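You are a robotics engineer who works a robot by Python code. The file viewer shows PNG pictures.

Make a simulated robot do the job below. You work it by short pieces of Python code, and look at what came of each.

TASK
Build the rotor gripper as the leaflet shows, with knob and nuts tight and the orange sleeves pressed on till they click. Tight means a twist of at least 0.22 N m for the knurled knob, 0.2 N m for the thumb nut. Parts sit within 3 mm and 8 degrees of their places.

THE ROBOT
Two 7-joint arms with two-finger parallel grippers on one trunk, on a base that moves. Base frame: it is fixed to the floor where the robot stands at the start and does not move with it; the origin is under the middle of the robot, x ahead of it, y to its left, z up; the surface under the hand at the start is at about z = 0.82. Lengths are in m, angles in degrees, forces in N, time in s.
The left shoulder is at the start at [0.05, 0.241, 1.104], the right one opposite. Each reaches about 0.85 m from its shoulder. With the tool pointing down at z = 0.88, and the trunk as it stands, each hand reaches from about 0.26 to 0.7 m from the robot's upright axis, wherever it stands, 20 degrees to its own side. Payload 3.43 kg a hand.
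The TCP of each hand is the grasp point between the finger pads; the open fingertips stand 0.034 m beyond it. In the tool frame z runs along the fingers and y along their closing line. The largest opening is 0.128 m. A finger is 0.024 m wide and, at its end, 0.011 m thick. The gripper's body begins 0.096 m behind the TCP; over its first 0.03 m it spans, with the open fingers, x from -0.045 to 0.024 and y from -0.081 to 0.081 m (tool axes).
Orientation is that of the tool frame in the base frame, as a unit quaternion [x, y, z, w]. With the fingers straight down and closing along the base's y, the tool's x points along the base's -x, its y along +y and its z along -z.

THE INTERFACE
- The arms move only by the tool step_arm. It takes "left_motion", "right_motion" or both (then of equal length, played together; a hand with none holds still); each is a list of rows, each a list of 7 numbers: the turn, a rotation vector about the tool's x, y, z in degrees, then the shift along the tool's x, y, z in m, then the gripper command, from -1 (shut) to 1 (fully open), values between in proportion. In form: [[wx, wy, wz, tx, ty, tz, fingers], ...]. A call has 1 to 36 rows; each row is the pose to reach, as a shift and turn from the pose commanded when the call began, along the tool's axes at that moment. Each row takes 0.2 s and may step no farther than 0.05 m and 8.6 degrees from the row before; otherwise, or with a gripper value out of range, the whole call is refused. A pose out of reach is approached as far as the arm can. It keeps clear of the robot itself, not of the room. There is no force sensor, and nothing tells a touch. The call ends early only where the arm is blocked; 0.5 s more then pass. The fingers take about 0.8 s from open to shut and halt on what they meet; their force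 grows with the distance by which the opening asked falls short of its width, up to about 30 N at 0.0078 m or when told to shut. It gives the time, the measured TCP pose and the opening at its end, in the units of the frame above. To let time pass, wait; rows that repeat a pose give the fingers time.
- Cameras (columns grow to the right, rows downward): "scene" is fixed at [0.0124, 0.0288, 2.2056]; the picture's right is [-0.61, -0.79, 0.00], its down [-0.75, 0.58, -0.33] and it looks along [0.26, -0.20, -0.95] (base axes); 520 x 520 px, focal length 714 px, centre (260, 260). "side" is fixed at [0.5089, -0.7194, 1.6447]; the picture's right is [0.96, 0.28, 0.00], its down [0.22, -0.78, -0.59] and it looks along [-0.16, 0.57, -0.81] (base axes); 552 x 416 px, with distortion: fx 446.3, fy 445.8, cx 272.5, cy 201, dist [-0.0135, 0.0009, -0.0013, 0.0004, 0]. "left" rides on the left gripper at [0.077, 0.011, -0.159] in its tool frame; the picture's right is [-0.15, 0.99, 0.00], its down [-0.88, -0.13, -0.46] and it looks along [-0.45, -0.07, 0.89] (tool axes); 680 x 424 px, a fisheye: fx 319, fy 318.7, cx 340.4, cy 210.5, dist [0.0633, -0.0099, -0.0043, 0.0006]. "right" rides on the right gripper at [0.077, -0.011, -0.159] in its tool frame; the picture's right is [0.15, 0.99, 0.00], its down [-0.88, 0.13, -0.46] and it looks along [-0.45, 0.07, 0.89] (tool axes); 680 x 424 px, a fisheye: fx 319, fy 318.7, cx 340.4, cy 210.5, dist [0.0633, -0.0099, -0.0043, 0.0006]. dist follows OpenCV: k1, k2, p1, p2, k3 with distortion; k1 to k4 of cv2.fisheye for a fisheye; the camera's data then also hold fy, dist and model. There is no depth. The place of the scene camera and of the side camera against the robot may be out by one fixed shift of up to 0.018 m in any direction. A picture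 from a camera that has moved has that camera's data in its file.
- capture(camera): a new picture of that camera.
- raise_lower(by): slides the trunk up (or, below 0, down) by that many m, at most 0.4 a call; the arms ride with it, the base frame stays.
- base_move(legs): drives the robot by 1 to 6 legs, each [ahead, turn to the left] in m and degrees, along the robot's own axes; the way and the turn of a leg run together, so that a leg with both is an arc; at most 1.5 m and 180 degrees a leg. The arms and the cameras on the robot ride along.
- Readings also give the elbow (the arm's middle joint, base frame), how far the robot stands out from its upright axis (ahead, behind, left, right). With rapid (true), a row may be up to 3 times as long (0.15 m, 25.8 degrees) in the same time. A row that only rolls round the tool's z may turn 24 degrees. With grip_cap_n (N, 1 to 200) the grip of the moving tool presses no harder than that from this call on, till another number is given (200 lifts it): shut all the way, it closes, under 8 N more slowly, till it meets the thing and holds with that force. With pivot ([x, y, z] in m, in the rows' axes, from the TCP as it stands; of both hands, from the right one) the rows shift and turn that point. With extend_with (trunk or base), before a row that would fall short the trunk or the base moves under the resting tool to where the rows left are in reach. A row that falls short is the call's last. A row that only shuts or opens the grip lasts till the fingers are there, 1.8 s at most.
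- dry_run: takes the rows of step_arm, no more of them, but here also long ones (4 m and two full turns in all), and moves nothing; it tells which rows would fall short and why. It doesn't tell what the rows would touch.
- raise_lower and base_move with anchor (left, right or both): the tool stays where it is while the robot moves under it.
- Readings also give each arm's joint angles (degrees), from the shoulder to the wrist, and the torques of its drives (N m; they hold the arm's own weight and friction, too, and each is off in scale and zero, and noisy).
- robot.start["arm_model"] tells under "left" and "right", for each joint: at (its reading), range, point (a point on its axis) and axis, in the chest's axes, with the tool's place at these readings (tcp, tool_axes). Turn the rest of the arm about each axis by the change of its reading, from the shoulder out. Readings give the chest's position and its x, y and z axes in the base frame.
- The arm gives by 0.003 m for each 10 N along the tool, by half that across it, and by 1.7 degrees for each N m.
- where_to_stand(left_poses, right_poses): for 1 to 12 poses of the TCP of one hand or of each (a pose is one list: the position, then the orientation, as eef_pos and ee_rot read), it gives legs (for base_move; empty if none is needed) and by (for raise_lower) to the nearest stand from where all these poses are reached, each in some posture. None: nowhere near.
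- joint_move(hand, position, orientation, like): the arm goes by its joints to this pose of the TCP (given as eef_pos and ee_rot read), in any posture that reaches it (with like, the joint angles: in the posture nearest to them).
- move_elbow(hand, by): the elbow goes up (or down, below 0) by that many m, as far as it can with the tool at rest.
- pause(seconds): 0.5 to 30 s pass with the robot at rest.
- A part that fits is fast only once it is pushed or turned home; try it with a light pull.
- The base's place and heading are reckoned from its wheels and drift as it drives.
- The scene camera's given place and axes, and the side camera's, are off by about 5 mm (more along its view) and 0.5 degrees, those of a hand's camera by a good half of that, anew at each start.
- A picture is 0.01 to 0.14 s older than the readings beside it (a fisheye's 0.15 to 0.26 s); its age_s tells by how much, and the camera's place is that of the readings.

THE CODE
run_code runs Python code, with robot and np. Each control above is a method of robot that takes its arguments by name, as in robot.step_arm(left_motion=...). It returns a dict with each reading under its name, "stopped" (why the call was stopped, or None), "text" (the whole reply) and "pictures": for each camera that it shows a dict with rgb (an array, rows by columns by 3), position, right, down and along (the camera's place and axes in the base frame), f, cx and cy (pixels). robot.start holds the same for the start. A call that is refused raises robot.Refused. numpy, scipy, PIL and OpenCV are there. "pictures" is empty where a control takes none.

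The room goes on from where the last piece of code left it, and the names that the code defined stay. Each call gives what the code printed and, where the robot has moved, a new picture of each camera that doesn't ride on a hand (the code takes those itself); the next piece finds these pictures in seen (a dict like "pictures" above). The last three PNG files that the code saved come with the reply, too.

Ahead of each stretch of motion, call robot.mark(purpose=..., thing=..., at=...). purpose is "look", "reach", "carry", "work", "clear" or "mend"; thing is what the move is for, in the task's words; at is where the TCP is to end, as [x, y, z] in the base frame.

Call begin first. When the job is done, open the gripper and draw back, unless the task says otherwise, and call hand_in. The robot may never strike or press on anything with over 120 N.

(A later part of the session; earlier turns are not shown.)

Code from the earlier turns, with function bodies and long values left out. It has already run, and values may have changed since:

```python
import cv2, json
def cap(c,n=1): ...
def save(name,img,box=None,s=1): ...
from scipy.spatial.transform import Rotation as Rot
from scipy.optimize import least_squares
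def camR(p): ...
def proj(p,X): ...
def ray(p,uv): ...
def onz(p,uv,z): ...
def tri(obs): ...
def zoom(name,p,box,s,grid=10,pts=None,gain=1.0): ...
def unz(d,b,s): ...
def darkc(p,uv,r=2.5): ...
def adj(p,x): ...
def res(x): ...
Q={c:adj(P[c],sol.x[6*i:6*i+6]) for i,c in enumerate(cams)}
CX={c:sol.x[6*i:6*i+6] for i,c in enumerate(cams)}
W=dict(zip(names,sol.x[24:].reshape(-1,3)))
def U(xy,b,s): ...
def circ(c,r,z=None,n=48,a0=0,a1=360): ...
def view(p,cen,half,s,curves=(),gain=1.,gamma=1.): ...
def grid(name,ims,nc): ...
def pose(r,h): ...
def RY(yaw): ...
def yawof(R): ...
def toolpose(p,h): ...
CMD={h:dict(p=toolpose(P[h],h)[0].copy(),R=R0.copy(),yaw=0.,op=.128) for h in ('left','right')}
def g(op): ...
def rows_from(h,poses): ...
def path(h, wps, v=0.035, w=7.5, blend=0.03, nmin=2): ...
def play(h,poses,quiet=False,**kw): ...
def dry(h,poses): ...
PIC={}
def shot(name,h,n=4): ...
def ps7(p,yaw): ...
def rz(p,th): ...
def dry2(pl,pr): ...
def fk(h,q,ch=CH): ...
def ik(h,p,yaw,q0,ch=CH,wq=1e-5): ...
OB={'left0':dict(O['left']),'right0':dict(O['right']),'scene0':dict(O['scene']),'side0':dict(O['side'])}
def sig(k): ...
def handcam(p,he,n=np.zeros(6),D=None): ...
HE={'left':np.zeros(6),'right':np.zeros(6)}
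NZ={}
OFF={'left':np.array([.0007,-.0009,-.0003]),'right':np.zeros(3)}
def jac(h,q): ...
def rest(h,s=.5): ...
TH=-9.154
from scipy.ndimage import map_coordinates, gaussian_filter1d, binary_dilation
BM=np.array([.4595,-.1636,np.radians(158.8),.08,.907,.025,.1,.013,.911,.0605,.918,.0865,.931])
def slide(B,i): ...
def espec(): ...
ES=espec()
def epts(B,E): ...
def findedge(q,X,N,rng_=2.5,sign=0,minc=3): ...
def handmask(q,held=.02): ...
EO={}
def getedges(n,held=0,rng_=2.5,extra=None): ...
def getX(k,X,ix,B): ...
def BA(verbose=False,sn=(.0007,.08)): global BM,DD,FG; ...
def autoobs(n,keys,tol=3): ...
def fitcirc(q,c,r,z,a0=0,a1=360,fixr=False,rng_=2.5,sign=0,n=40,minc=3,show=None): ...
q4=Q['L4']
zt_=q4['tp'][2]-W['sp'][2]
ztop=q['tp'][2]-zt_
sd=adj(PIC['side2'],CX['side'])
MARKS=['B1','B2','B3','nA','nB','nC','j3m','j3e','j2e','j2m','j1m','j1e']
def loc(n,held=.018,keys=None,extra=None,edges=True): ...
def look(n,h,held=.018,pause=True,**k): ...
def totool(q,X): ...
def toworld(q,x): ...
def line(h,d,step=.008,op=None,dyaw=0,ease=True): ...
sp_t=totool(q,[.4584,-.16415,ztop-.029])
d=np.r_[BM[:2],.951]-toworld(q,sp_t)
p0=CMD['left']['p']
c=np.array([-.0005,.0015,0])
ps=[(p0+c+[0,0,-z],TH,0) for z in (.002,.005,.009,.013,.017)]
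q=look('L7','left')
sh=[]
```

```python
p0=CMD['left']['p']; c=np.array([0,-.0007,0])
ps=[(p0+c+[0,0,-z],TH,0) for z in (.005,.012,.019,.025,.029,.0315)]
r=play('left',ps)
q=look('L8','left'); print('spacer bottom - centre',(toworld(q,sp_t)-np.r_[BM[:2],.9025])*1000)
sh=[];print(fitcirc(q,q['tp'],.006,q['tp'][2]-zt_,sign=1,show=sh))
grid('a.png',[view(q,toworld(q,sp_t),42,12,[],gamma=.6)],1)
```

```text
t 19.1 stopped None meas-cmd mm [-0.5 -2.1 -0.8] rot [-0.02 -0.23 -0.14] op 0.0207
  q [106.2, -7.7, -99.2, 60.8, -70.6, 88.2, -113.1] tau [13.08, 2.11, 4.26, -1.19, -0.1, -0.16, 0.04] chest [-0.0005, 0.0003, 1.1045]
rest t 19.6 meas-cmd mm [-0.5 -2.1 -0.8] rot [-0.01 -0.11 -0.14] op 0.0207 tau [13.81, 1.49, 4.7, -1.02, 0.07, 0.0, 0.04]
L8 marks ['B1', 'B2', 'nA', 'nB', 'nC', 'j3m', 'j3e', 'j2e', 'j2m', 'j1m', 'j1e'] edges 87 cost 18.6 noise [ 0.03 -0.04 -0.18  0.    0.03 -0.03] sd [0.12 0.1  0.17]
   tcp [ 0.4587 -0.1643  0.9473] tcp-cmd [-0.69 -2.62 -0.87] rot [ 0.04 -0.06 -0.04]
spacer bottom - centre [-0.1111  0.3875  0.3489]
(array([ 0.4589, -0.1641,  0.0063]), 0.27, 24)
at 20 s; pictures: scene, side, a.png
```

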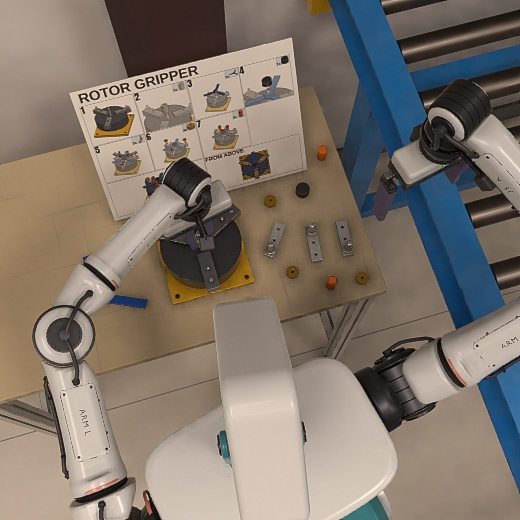

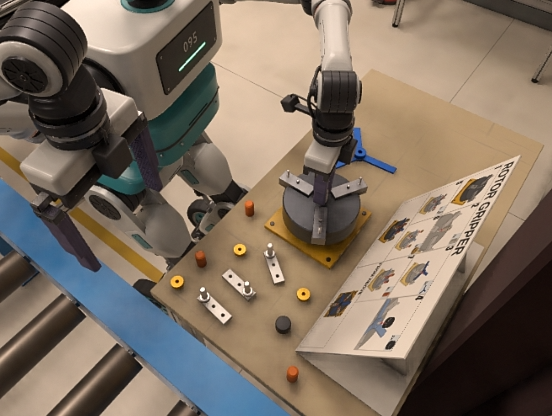

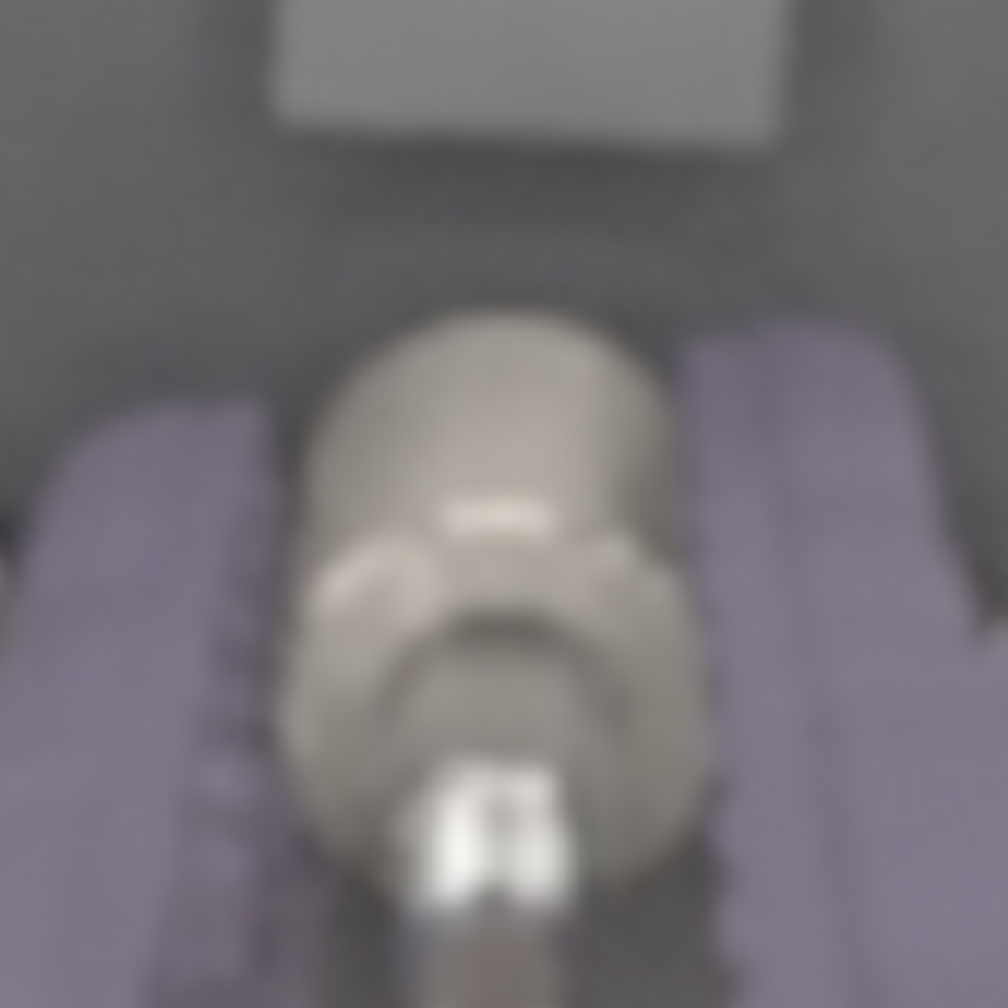

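```python
p0=CMD['left']['p']
robot.mark(purpose='clear',thing='white spacer',at=(p0+[0,0,.058]).tolist())
r=play('left',[(p0,TH,.031)])
r=play('left',[(p0+[0,0,.006],TH,.031),(p0+[0,0,.016],TH,.031),(p0+[0,0,.03],TH,.031),(p0+[0,0,.046],TH,.052),(p0+[0,0,.058],TH,.052)])
q=look('L9','left',0); PIC['L9'].update(f32=cap('left',8)['f32']); q['f32']=PIC['L9']['f32']
sd=adj(cap('side',8),CX['side'])
cs=np.r_[BM[:2],.94]
grid('a.png',[view(q,cs,28,16,[],gamma=.6),view(sd,cs,18,25,[],gamma=.7)],2)
sh=[];print(fitcirc(q,cs,.011,.9318,show=sh,rng_=3))
grid('b.png',[view(q,cs,28,16,sh+[circ(BM,.004,.9577,n=20),circ(BM,.005,.9318,n=20),circ(BM,.005,.944,n=20)],gamma=.6)],1)
```

```text
t 20.4 stopped None meas-cmd mm [-0.9 -3.1 -2.4] rot [ 0.11 -0.12 -0.14] op 0.0306
  q [106.1, -7.7, -99.3, 60.9, -70.6, 88.1, -113.1] tau [14.54, 2.48, 4.82, -1.44, 0.01, -0.06, 0.1] chest [-0.0004, 0.0003, 1.1044]
t 22.0 stopped None meas-cmd mm [-0.4 -2.   0.3] rot [-0.02 -0.23 -0.14] op 0.0521
  q [112.1, -9.1, -97.1, 55.8, -66.3, 93.7, -115.8] tau [13.78, 2.84, 4.61, -1.75, -0.01, -0.07, 0.09] chest [-0.0009, -0.0001, 1.1028]
rest t 22.5 meas-cmd mm [-0.5 -2.  -0.1] rot [-0.02 -0.23 -0.14] op 0.0521 tau [13.82, 2.77, 4.51, -1.59, 0.03, -0.02, 0.03]
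L9 marks ['B1', 'B2', 'nA', 'nB', 'nC', 'j3m', 'j3e', 'j2e', 'j2m', 'j1m', 'j1e'] edges 87 cost 14.1 noise [-0.14 -0.61 -0.75 -0.09  0.04  0.01] sd [0.19 0.16 0.27]
   tcp [ 0.4584 -0.164   1.0064] tcp-cmd [-0.97 -2.37  0.18] rot [-0.02 -0.16 -0.05]
(array([ 0.4588, -0.1642,  0.0115]), 0.3, 37)
at 23 s; pictures: scene, side, a.png, b.png
```

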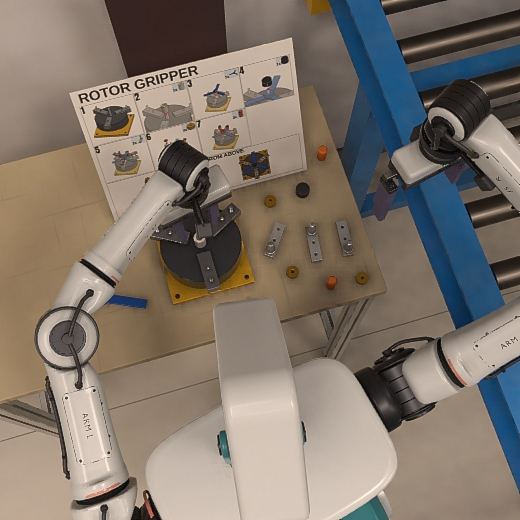

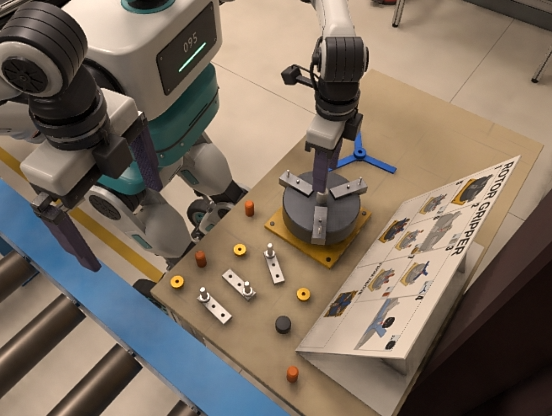

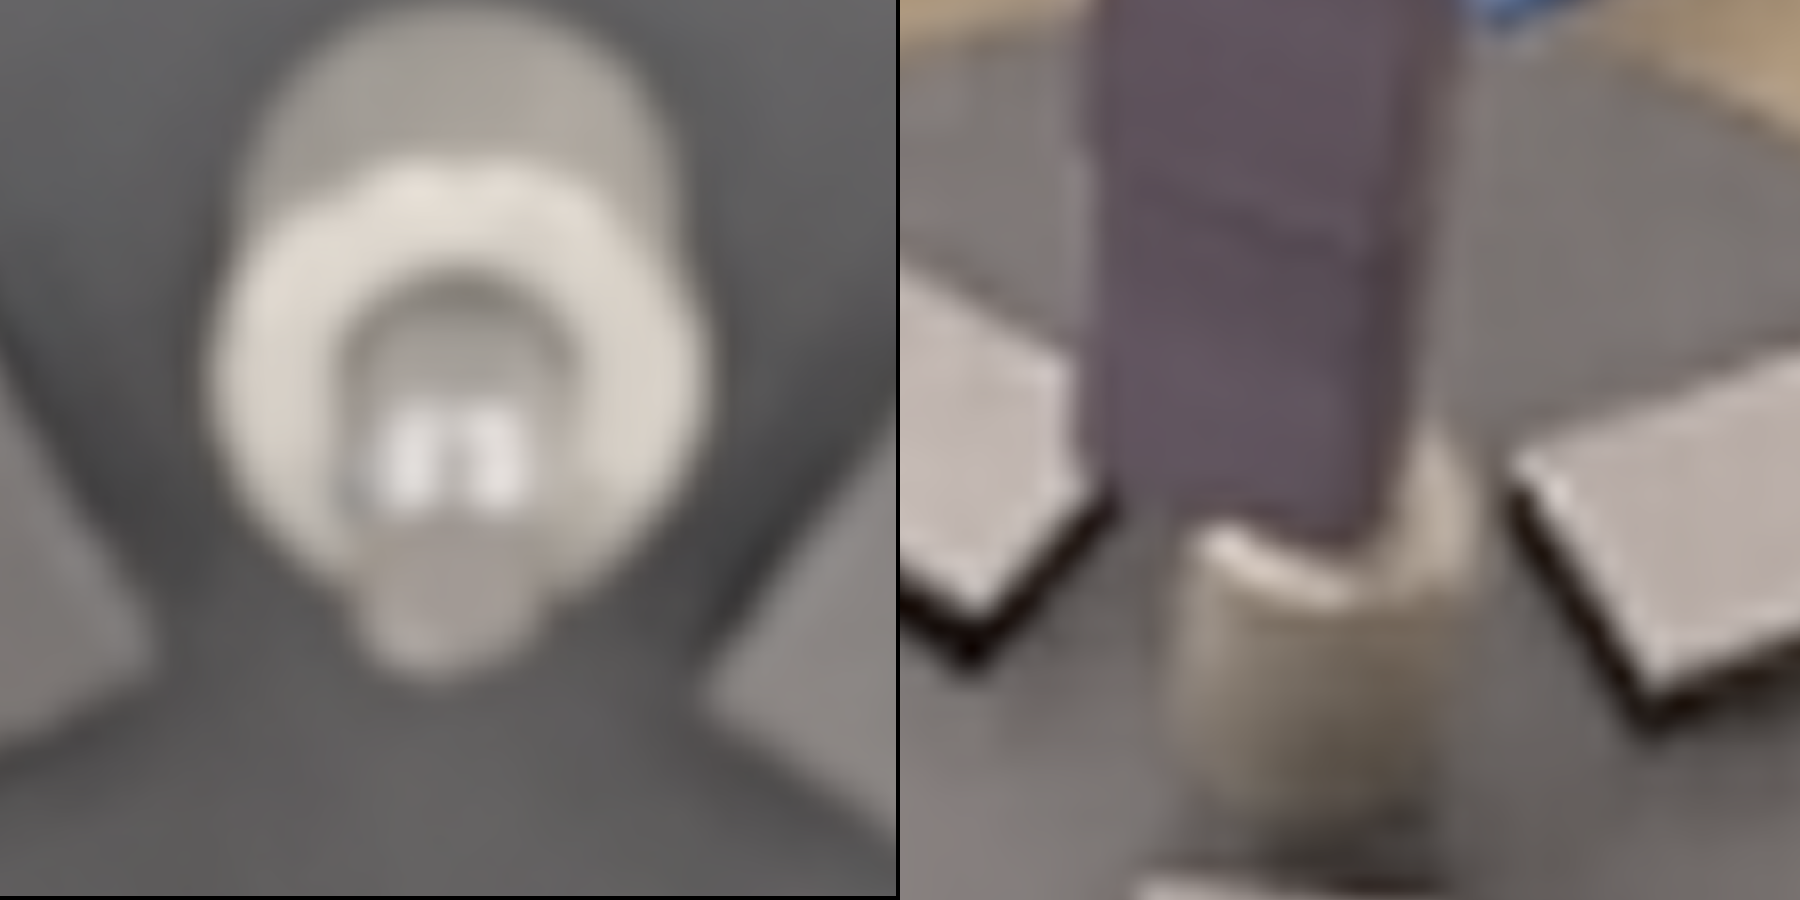

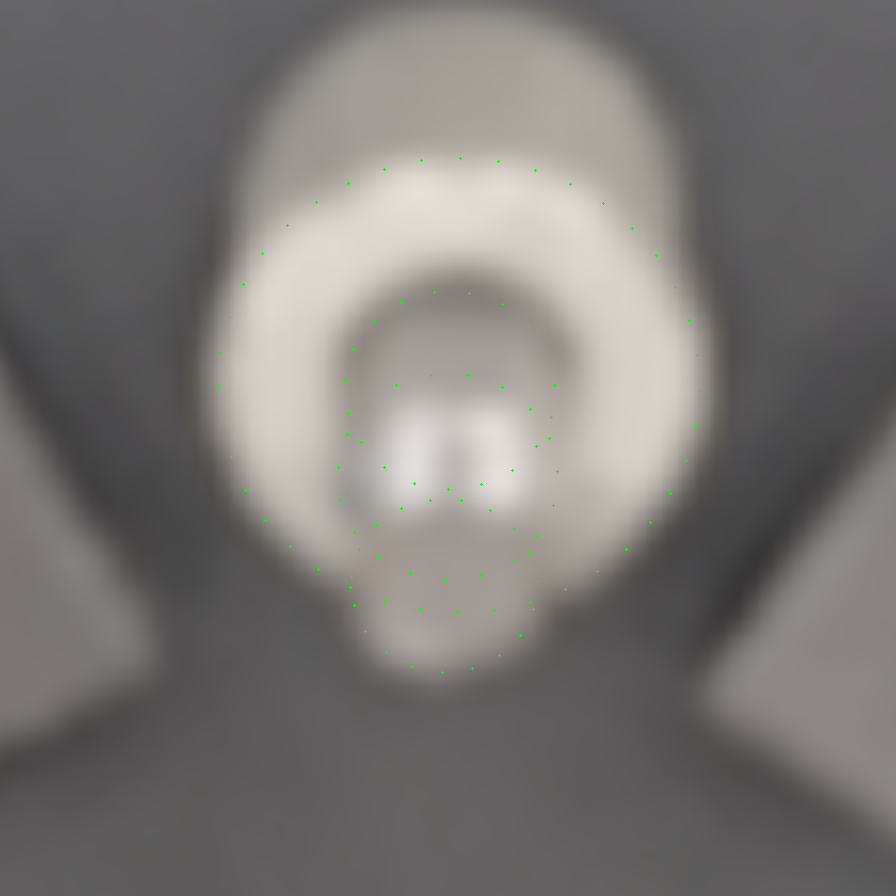

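```python
OFF['left']=np.array([-.0008,-.0024,-.0005])
tgt=np.r_[W['ro'][:2],.897]
robot.mark(purpose='reach',thing='blue rotor',at=tgt.tolist())
t=tgt-OFF['left']
ps=path('left',[(np.array([.503,.01,1.0]),TH,.052),(t+[0,0,.04],TH,.052),(t,TH,.052)],v=.03,blend=.05)
r=play('left',ps)
q=look('L10','left',0,keys=MARKS+['ro']); q['f32']=PIC['L10']['f32']=cap('left',8)['f32']
sd=adj(cap('side',8),CX['side']); PIC['side3']=sd; sc=adj(cap('scene',8),CX['scene'])
grid('a.png',[view(q,W['ro'],30,16,[],gamma=.6),view(sd,cs,18,25,[],gamma=.7)],2)
save('b.png',q['rgb'],s=2)
grid('c.png',[view(sc,cs,12,36,[],gamma=.6),view(Q['scene0'],W['ro'],12,36,[],gamma=.6)],2)
```

```text
t 25.4 stopped None meas-cmd mm [-0.4 -3.   0.5] rot [-0.02 -0.23 -0.14] op 0.0521
  q [104.5, 29.0, -105.0, 89.2, -77.3, 82.5, -122.4] tau [14.26, 0.15, 5.96, -0.58, -0.08, -0.1, 0.08] chest [-0.0009, -0.0001, 1.1027]
rest t 25.9 meas-cmd mm [-0.5 -2.9  0. ] rot [-0.02 -0.23 -0.14] op 0.0521 tau [14.37, -0.19, 5.94, -0.71, 0.04, 0.0, 0.03]
L10 marks ['B2', 'ro'] edges 38 cost 16.0 noise [ 0.88 -1.59 -0.26  0.08  0.04  0.03] sd [0.2  0.23 0.38]
   tcp [0.5146 0.0522 0.8968] tcp-cmd [ 0.07 -2.68 -0.73] rot [ 0.09 -0.14 -0.04]
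at 26 s; pictures: scene, side, a.png, b.png, c.png
```

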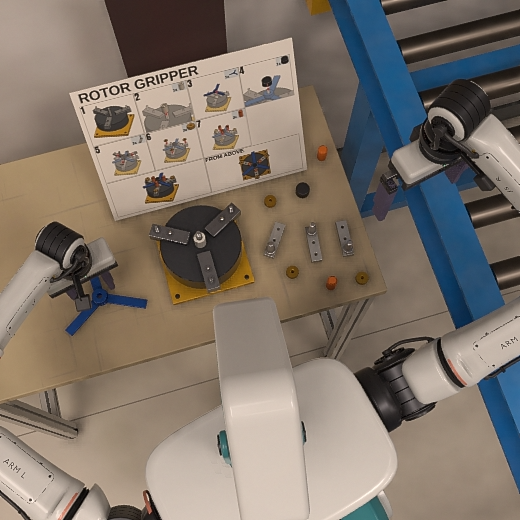

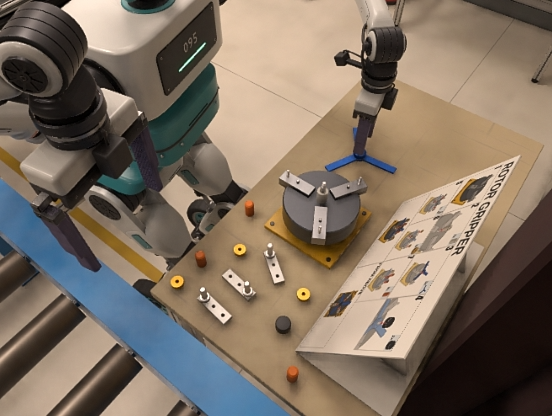

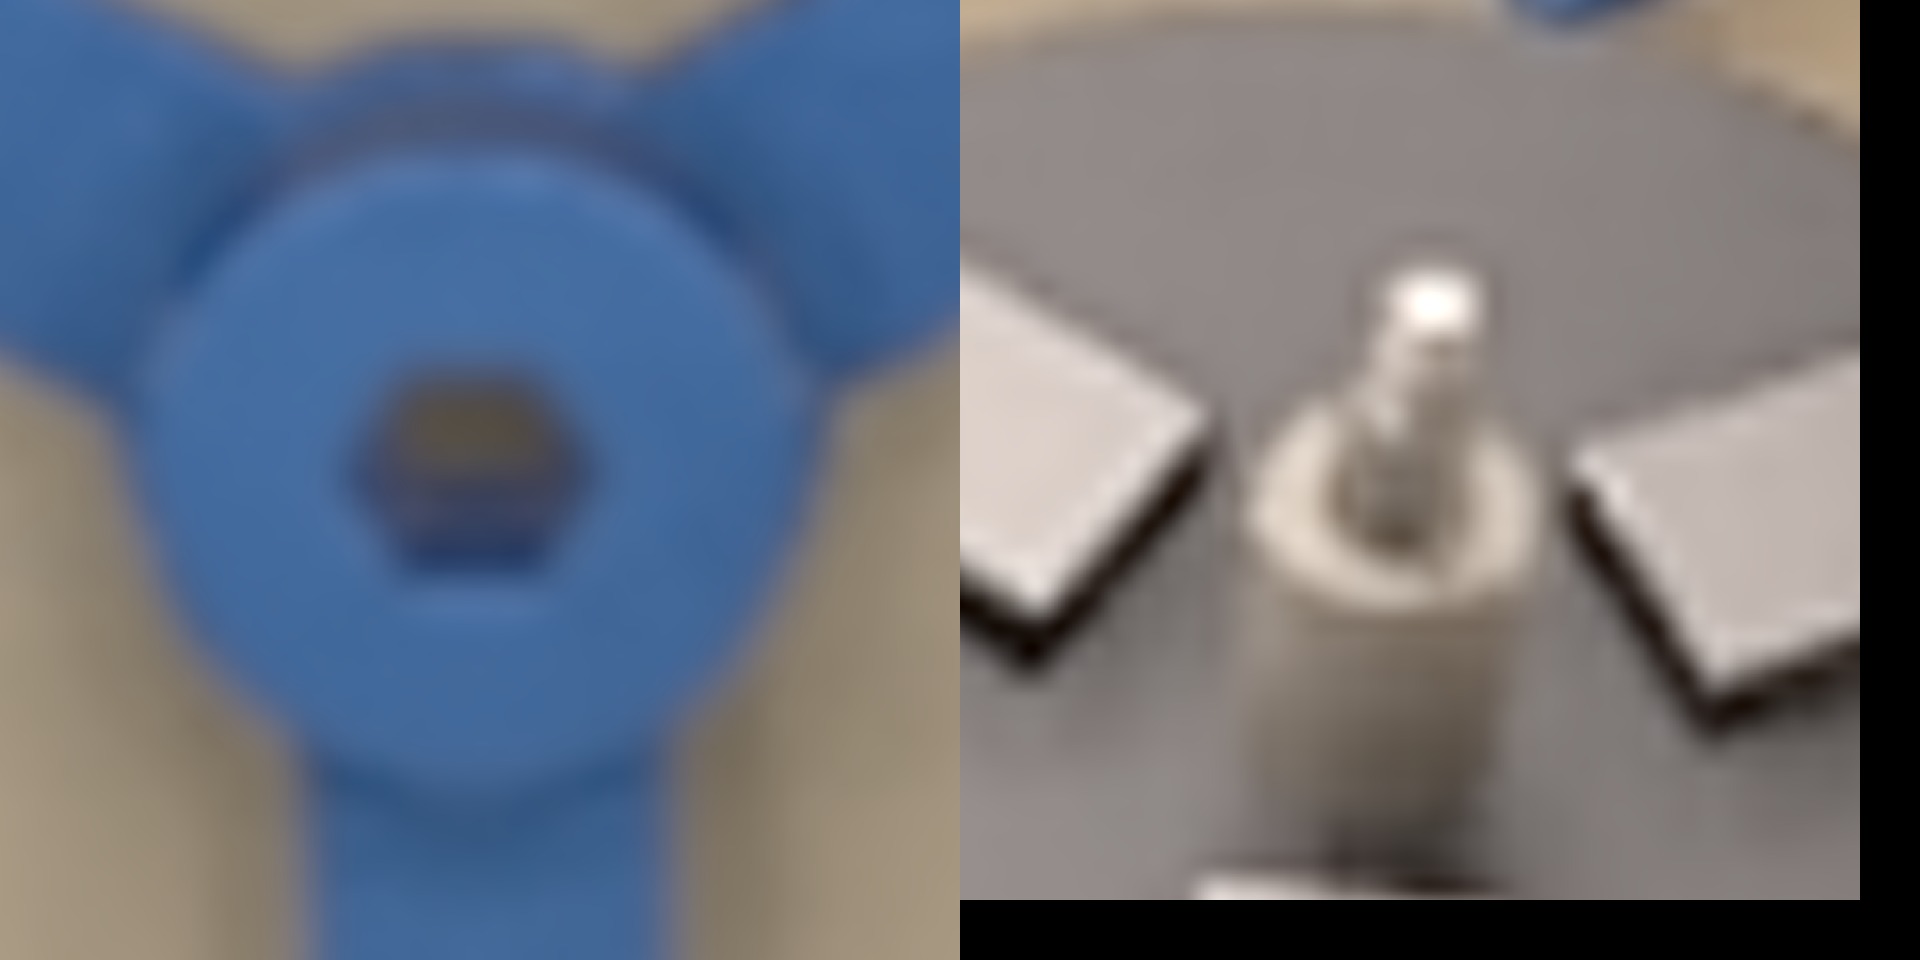

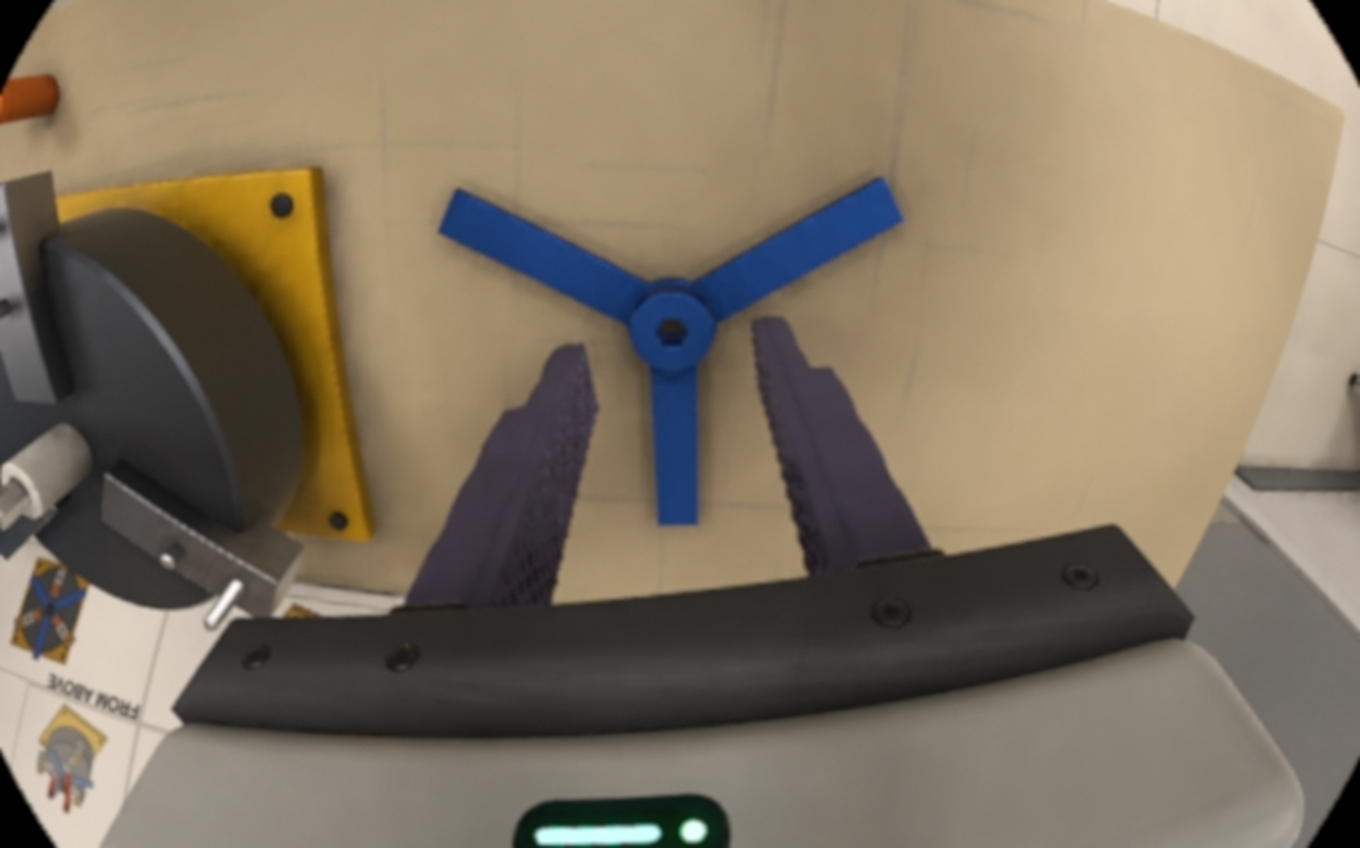

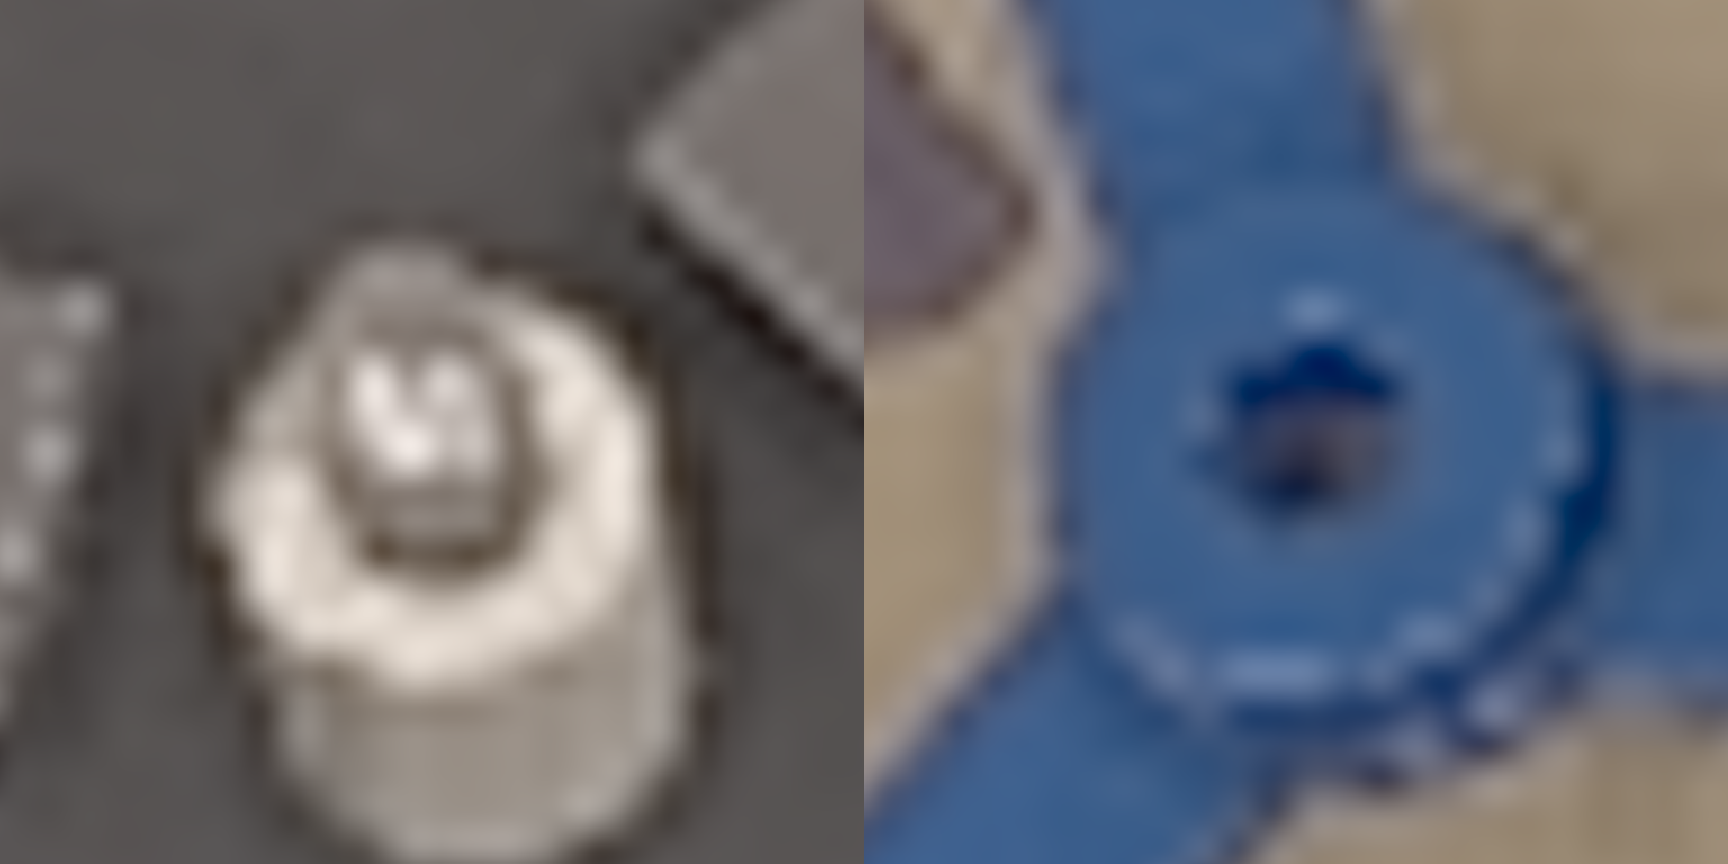

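```python
OB['L10'].pop('ro',None)
for c in OB: OB[c].pop('ro',None)
BA()
def fitmodel(views,fn,x0,free,rng_=2.5,iters=3,minc=3,sil=True,mask=True,prior=None):
    # fn(x)->X,N ; silhouette edges only where sil
    x=np.array(x0,float); free=list(free)
    for it in range(iters):
        obs=[]
        for q in views:
            X,N,sl=fn(x); uv,nn,ok,off=findedge(q,X,N,rng_ if it==0 else min(rng_,1.5),0,minc)
            d=q['position']-X; ok&=(~sl)|((d*N).sum(1)/np.linalg.norm(d,axis=1)<.04)
            if mask:
                m=handmask(q,0); ii=np.clip(np.round(uv).astype(int),0,[m.shape[1]-1,m.shape[0]-1]); ok&=~m[ii[:,1],ii[:,0]]
            obs.append((q,uv,nn,ok))
        def f(y):
            z=x.copy(); z[free]=y; X=fn(z)[0]
            return np.concatenate([((proj(q,X)-uv)*nn).sum(1)[ok] for q,uv,nn,ok in obs]+[(y-np.array(x0)[free])*20])
        s=least_squares(f,x[free],loss='soft_l1',f_scale=.3,x_scale=.001); x[free]=s.x
    return x,round(float(np.std(s.fun)),2),[int(o[3].sum()) for o in obs]
def rotorm(x):
    X=[];N=[]
    for i in range(3):
        a=x[2]+i*2*np.pi/3; u=np.array([np.cos(a),np.sin(a),0]); v=np.array([-np.sin(a),np.cos(a),0]); c=np.array([x[0],x[1],x[3]])
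        for t in np.linspace(.025,.088,12):
            for s in(-1,1): X.append(c+u*t+v*s*x[5]); N.append(v*s)
        for t in np.linspace(-.6,.6,4): X.append(c+u*x[4]+v*t*x[5]); N.append(u)
    return np.array(X),np.array(N),np.ones(len(X),bool)
def circm(x):
    a=np.radians(np.arange(0,360,10)); N=np.stack([np.cos(a),np.sin(a),0*a],1)
    return np.array([x[0],x[1],x[2]])+N*x[3],N,np.ones(len(a),bool)
vs=[Q['left0'],Q['L10'],Q['side0'],adj(PIC['scene1'],CX['scene']),Q['R1'],Q['right0']]
xr,e,n=fitmodel(vs,rotorm,[.5137,.0525,np.radians(103.75),.826,.093,.008],range(6)); print(xr,np.degrees(xr[2]),e,n)
q=Q['L10']
def hexm(x):
    X=[];N=[]
    for i in range(6):
        a=x[4]+i*np.pi/3; u=np.array([np.cos(a),np.sin(a),0]); v=np.array([-np.sin(a),np.cos(a),0])
        for t in np.linspace(-.3,.3,4): X.append(x[:3]+u*x[3]+v*t*x[3]); N.append(u)
    return np.array(X),np.array(N),np.zeros(len(X),bool)
for z in (.834,.836):
    xh,e,n=fitmodel([q],hexm,[xr[0],xr[1],z,.0052,xr[2]],[0,1,3,4]); print(xh,np.degrees(xh[4]),e,n)
print(q['tp'])
cs_=[circ(xr,.015,.835),circ(xr,.015,xr[3]),circ(xr,.015,.8205),rotorm(xr)[0]]
grid('a.png',[view(q,W['ro'],36,12,cs_,gamma=.6),view(Q['side0'],W['ro'],18,24,cs_,gamma=.6)],2)
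```

```text
cost 160.9 1152
HE L [ 0.02  2.39  1.82 -0.15 -0.33 -0.27] [0.63 0.34 1.31 0.07 0.12 0.1 ]
HE R [-0.03  3.31  2.71  0.15  0.08 -0.04] [0.65 0.55 1.24 0.12 0.13 0.1 ]
FG [0.0012 0.0336 0.0117] DD [-0.22  0.29  0.14  0.   -0.02 -0.09]
BM [ 0.4589 -0.1638  2.7731  0.0801  0.9003  0.0245  0.0997  0.0127  0.9124  0.0604  0.9183  0.0859  0.9316] 158.88803329939896 
 sd [0.62 0.43 1.88 0.17 1.45 0.13 0.22 0.05 1.42 0.29 1.5  0.42 1.53]
[0.5132 0.0526 1.8132 0.8254 0.0937 0.0089] 103.88887876992497 0.28 [44, 60, 40, 23, 44, 31]
[0.5137 0.0523 0.834  0.0051 1.8121] 103.82664322587613 0.08 [24]
[0.5131 0.0525 0.836  0.0051 1.8121] 103.82658894259775 0.08 [24]
[0.5145 0.0525 0.8963]
at 26 s; pictures: a.png
```

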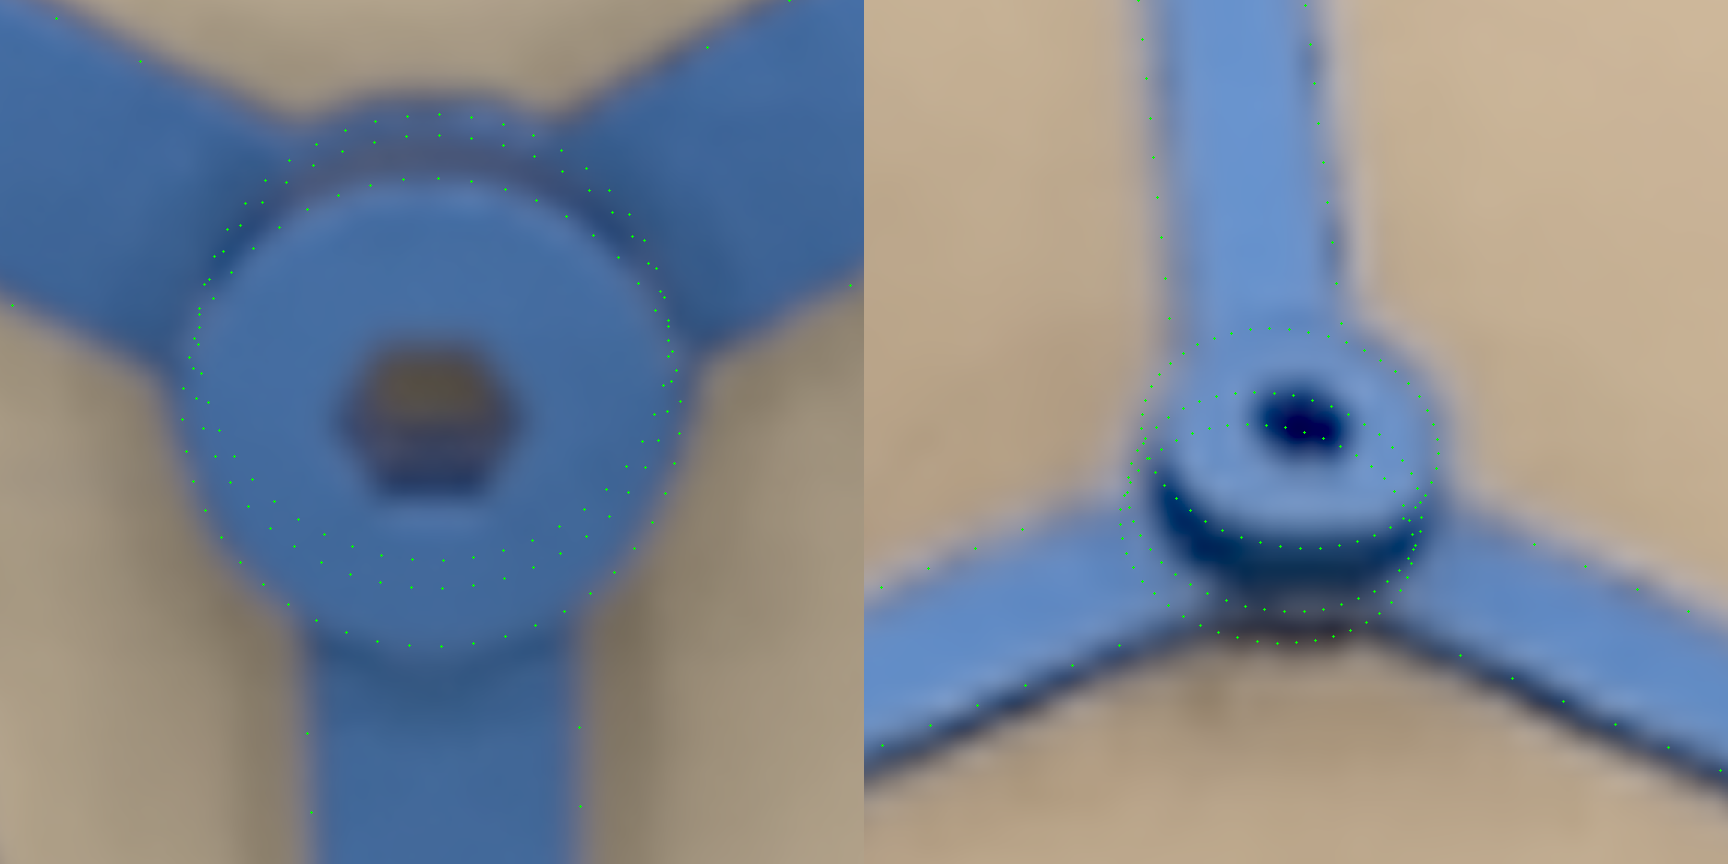

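```python
tgt=np.array([xr[0],xr[1],.8613])
robot.mark(purpose='reach',thing='blue rotor',at=tgt.tolist())
d=tgt-q['tp']; p0=CMD['left']['p']
ps=[(p0+d*[1,1,f],TH,.052) for f in (.2,.48,.74,.92,1)]
r=play('left',ps)
if abs(r['left_eef_pos'][2]-tgt[2])<.0025:
    r=play('left',[(CMD['left']['p'],TH,0.)])
    q=look('L11','left',.02)
    x,e,n=fitmodel([q],rotorm,xr,[0,1,2,3]); print(x,np.degrees(x[2]),e,n)
    xh,e,n=fitmodel([q],hexm,[x[0],x[1],.836,.0051,x[2]],[0,1,3,4],mask=False); print(xh,np.degrees(xh[4]),e,n)
    grid('a.png',[view(q,W['ro'],140,4,[rotorm(x)[0],hexm(xh)[0]],gamma=.6)],1)
```

```text
t 27.3 stopped None meas-cmd mm [-1.5 -2.9 -1.9] rot [-0.02 -0.23 -0.14] op 0.0521
  q [101.0, 29.0, -106.5, 89.9, -80.4, 79.0, -121.4] tau [14.54, -0.77, 5.68, -0.68, -0.06, -0.09, 0.07] chest [-0.0009, -0.0001, 1.1026]
t 28.0 stopped None meas-cmd mm [ 0.  -3.9 -0.6] rot [-0.02 -0.23 -0.14] op 0.0288
  q [101.0, 29.0, -106.4, 89.8, -80.3, 79.1, -121.4] tau [14.66, 0.05, 5.97, -0.15, -0.03, -0.03, 0.01] chest [-0.0009, -0.0001, 1.1026]
rest t 28.5 meas-cmd mm [ 0.  -3.8 -0.7] rot [-0.02 -0.23 -0.14] op 0.0288 tau [14.57, -0.25, 6.04, -0.86, 0.08, 0.03, -0.02]
L11 marks ['B2'] edges 11 cost 2.1 noise [ 0.07 -0.55 -0.68  0.05  0.02  0.02] sd [0.25 0.43 0.45]
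   tcp [0.5125 0.0521 0.8611] tcp-cmd [-0.77 -2.88 -1.47] rot [ 0.11 -0.18  0.01]
[0.5127 0.0522 1.8133 0.8257 0.0937 0.0089] 103.89207540364406 0.15 [52]
[0.5129 0.0521 0.836  0.0051 1.8113] 103.7809402014718 0.1 [24]
at 29 s; pictures: scene, side, a.png
```

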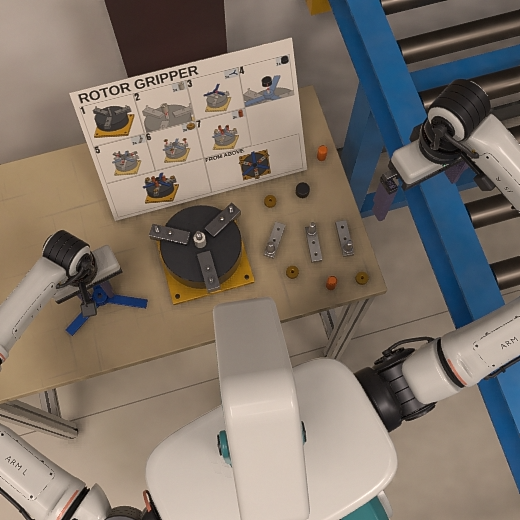

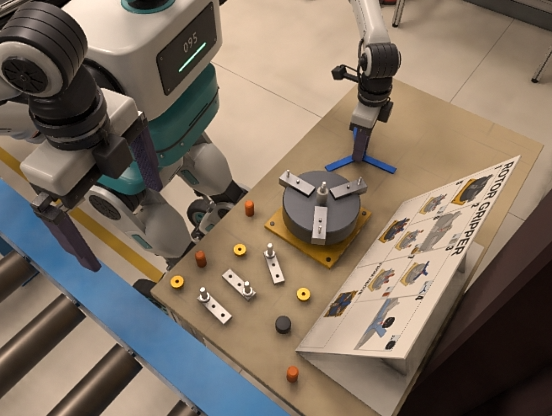

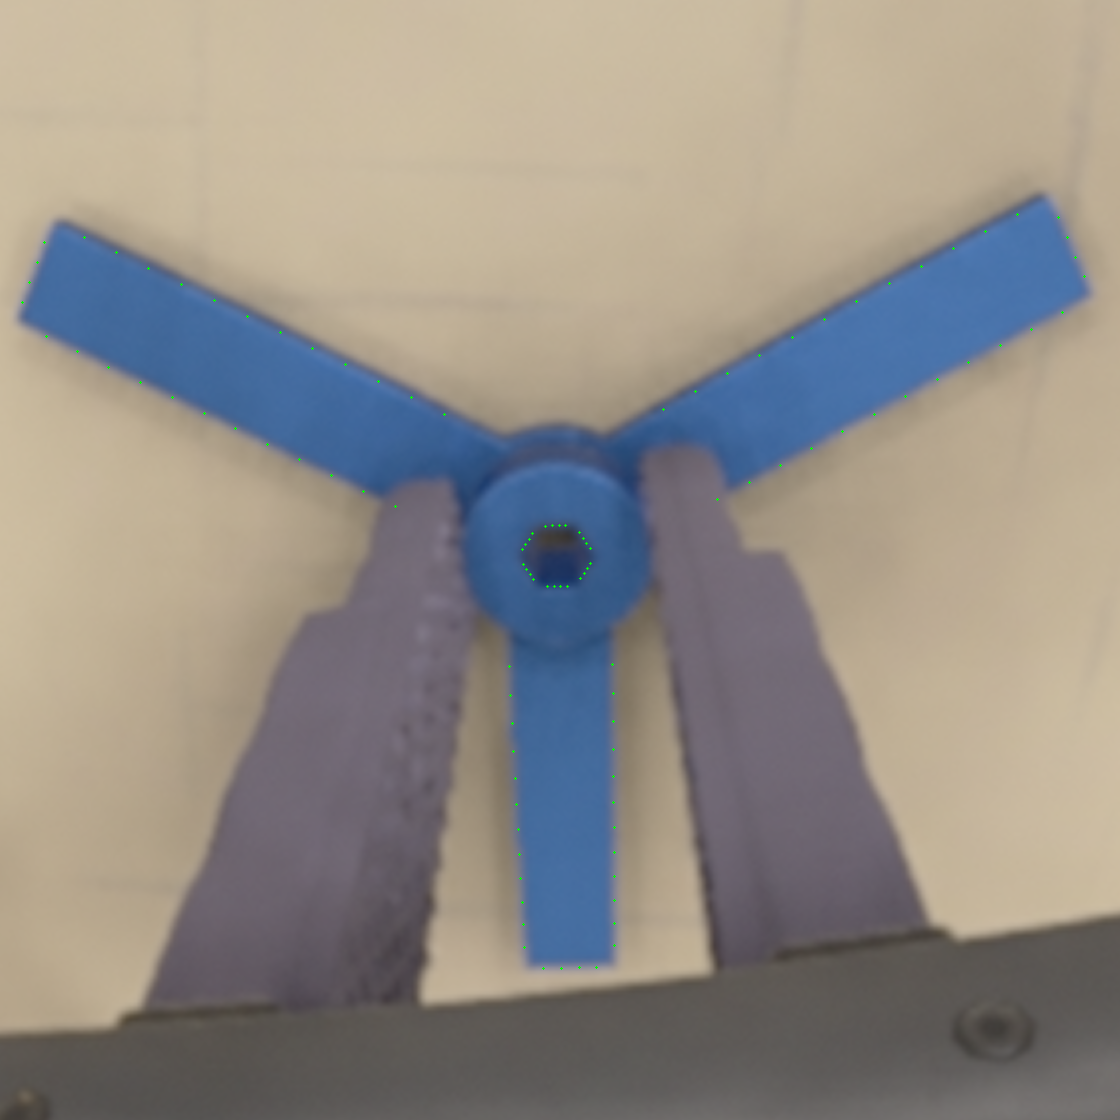

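```python
ro_t=totool(q,[.5128,.05215,.8205]); ro_z=q['tp'][2]-.8256; ro_yaw=103.87-yawof(q['tR'])
yw=np.degrees(BM[2])-60-ro_yaw; print(ro_t,yw)
OFF['left']=np.array([-.0006,-.0031,-.0009])
tgt=np.r_[BM[:2],.963]-RY(yw)@ro_t
robot.mark(purpose='carry',thing='blue rotor',at=[BM[0],BM[1],.972])
p0=CMD['left']['p']; t=tgt-OFF['left']
ps=path('left',[(p0+[0,0,.12],TH,0),(p0+[-.01,-.04,.165],TH-1,0),(t+[0,0,.022],yw,0)],v=.03,blend=.05)
ps+=[(t+[0,0,z],yw,0) for z in (.014,.007,.002,0)]
r=play('left',ps)
def norotor(q):
    def f(X,uv):
        m=cv2.GaussianBlur(q['f32'],(0,0),1); m=binary_dilation(m[...,2]>m[...,0]*1.4,iterations=5); ii=np.clip(np.round(uv).astype(int),0,[679,423]); return ~m[ii[:,1],ii[:,0]]
    return f
def look(n,h,held=.018,pause=True,**k):
    if pause: rest(h)
    p=cap(h,3); p['hand']=h; p['cmd']=dict(CMD[h]); PIC[n]=p
    return loc(n,held,extra=norotor(p),**k)
def rotcheck(q,nm='a.png'):
    c=toworld(q,ro_t); a=np.radians(yawof(q['tR'])+ro_yaw)
    x,e,n=fitmodel([q],rotorm,[c[0],c[1],a,q['tp'][2]-ro_z,xr[4],xr[5]],[0,1,2,3],minc=5)
    print('rigid',(c[:2]-BM[:2])*1000,'bottom',c[2],'arms',(x[:2]-BM[:2])*1000,'z',x[3]-(q['tp'][2]-ro_z),'ang err',np.degrees(x[2]-BM[2])+60,e,n)
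    grid(nm,[view(q,c,150,3.4,[rotorm(x)[0]],gamma=.6),view(q,c,34,15,[],gamma=.6)],2)
    return x
q=look('L12','left',.02); x=rotcheck(q)
```

```text
[-0.0002 -0.      0.0406] -14.1230852401589
t 32.4 stopped None meas-cmd mm [-0.8 -2.4 -0.5] rot [-0.13 -0.1  -0.24] op 0.0288
  q [111.9, -8.7, -97.1, 56.4, -66.5, 93.3, -120.6] tau [14.24, 2.57, 4.68, -2.03, 0.12, 0.01, -0.01] chest [-0.0008, -0.0001, 1.1025]
rest t 32.9 meas-cmd mm [-1.  -2.5 -0.5] rot [-0.13 -0.1  -0.24] op 0.0288 tau [14.69, 2.85, 4.62, -2.04, 0.06, 0.01, 0.02]
L12 marks ['B1', 'B2', 'nA', 'nB', 'nC', 'j3e', 'j2e', 'j2m', 'j1m', 'j1e'] edges 74 cost 8.9 noise [-1.01 -0.46  0.05  0.    0.04  0.01] sd [0.18 0.14 0.24]
   tcp [ 0.4584 -0.1626  1.004 ] tcp-cmd [-0.93 -1.99 -0.44] rot [-0.18 -0.17 -0.17]
rigid [-0.209   0.9791] bottom 0.9634587359328534 arms [-0.2332  0.9374] z -9.235799189089011e-05 ang err -0.08415371936178673 0.3 [52]
at 33 s; pictures: scene, side
```

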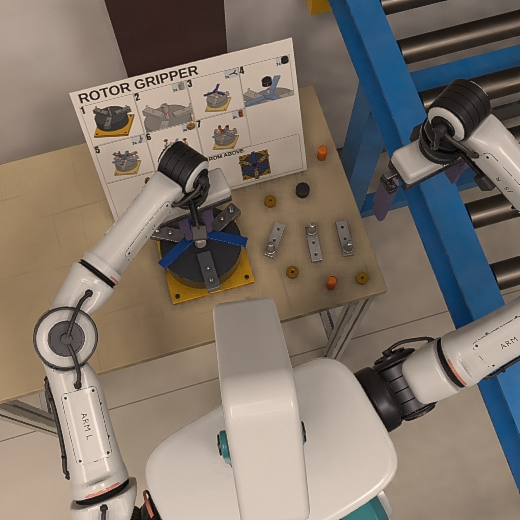

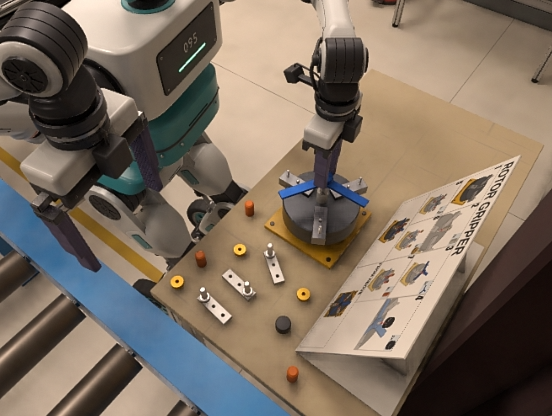

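```python
p0=CMD['left']['p']; c=np.array([.0002,-.0008,0])
ps=[(p0+c+[0,0,-z],yw+.08,0) for z in (.002,.005,.008,.011,.014)]
r=play('left',ps)
q=look('L13','left',.02); x=rotcheck(q,'b.png')
import os; print(os.listdir('.'))
```

```text
t 34.4 stopped None meas-cmd mm [-1.3 -2.5 -1.5] rot [-0.13 -0.1  -0.32] op 0.0288
  q [110.6, -8.3, -97.7, 57.9, -67.3, 91.8, -119.9] tau [14.24, 3.19, 5.15, -1.9, 0.07, 0.05, -0.06] chest [-0.0009, -0.0002, 1.1025]
rest t 34.9 meas-cmd mm [-1.3 -2.4 -1.5] rot [-0.13 -0.1  -0.32] op 0.0288 tau [14.74, 3.11, 4.77, -2.04, 0.03, 0.02, 0.03]
L13 marks ['B1', 'B2', 'nA', 'nB', 'nC', 'j3m', 'j3e', 'j2e', 'j2m', 'j1m', 'j1e'] edges 73 cost 8.2 noise [-0.25  0.1   0.78  0.02  0.04 -0.03] sd [0.16 0.13 0.23]
   tcp [ 0.4586 -0.1625  0.9898] tcp-cmd [-0.92 -1.08 -0.67] rot [-0.13 -0.14 -0.24]
rigid [-0.0152  1.1218] bottom 0.9492322510114628 arms [-0.0346  1.1124] z 3.950867174795647e-05 ang err -0.08908135400955786 0.27 [51]
['now.json', '.link', '.new', 'a.png', '.mark', 'c.png', '.shown', 'printed.txt', 'pics', 'b.png']
at 35 s; pictures: scene, side
```

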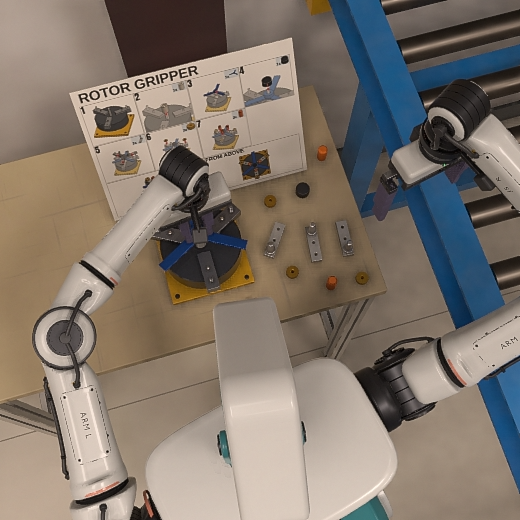

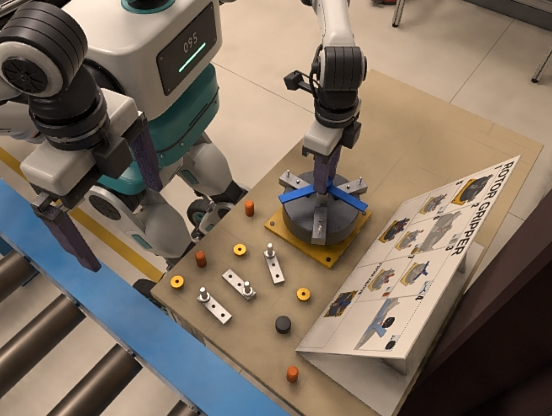

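```python
def rotcheck(q,nm='a.png'):
    c=toworld(q,ro_t); a=np.radians(yawof(q['tR'])+ro_yaw)
    x,e,n=fitmodel([q],rotorm,[c[0],c[1],a,q['tp'][2]-ro_z,xr[4],xr[5]],[0,1,2,3],minc=5)
    print('rigid',(c[:2]-BM[:2])*1000,'bottom',c[2],'arms',(x[:2]-BM[:2])*1000,'z',x[3]-(q['tp'][2]-ro_z),'ang err',np.degrees(x[2]-BM[2])+60,e,n)
    grid(nm,[view(q,c,150,2.6,[rotorm(x)[0]],gamma=.6),view(q,c,30,13,[],gamma=.6)],2)
    return x
p0=CMD['left']['p']; c=np.array([0,-.0011,0]); yw=CMD['left']['yaw']
ps=[(p0+c+[0,0,-z],yw,0) for z in (.001,.002)]
r=play('left',ps)
q=look('L14','left',.02); x=rotcheck(q,'b.png')
```

```text
t 35.6 stopped None meas-cmd mm [-0.6 -1.9 -0.5] rot [-0.13 -0.1  -0.32] op 0.0288
  q [110.4, -8.6, -97.8, 57.6, -67.4, 91.7, -120.0] tau [14.46, 3.46, 4.92, -1.39, 0.06, -0.07, 0.07] chest [-0.0009, -0.0001, 1.1025]
rest t 36.1 meas-cmd mm [-0.5 -1.8 -0.6] rot [-0.13 -0.1  -0.32] op 0.0288 tau [14.75, 3.27, 4.93, -1.78, 0.03, -0.03, 0.07]
L14 marks ['B1', 'B2', 'nA', 'nB', 'nC', 'j3m', 'j3e', 'j2e', 'j2m', 'j1m', 'j1e'] edges 74 cost 11.3 noise [0.11 0.78 0.43 0.05 0.02 0.02] sd [0.15 0.13 0.24]
   tcp [ 0.4585 -0.1642  0.9877] tcp-cmd [-0.98 -1.64 -0.73] rot [-0.15 -0.21 -0.27]
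rigid [-0.0283 -0.5418] bottom 0.9471677836269684 arms [-0.0344 -0.5485] z 2.7514094221747776e-05 ang err -0.11615290498380659 0.27 [52]
at 36 s; pictures: scene, side, b.png
```

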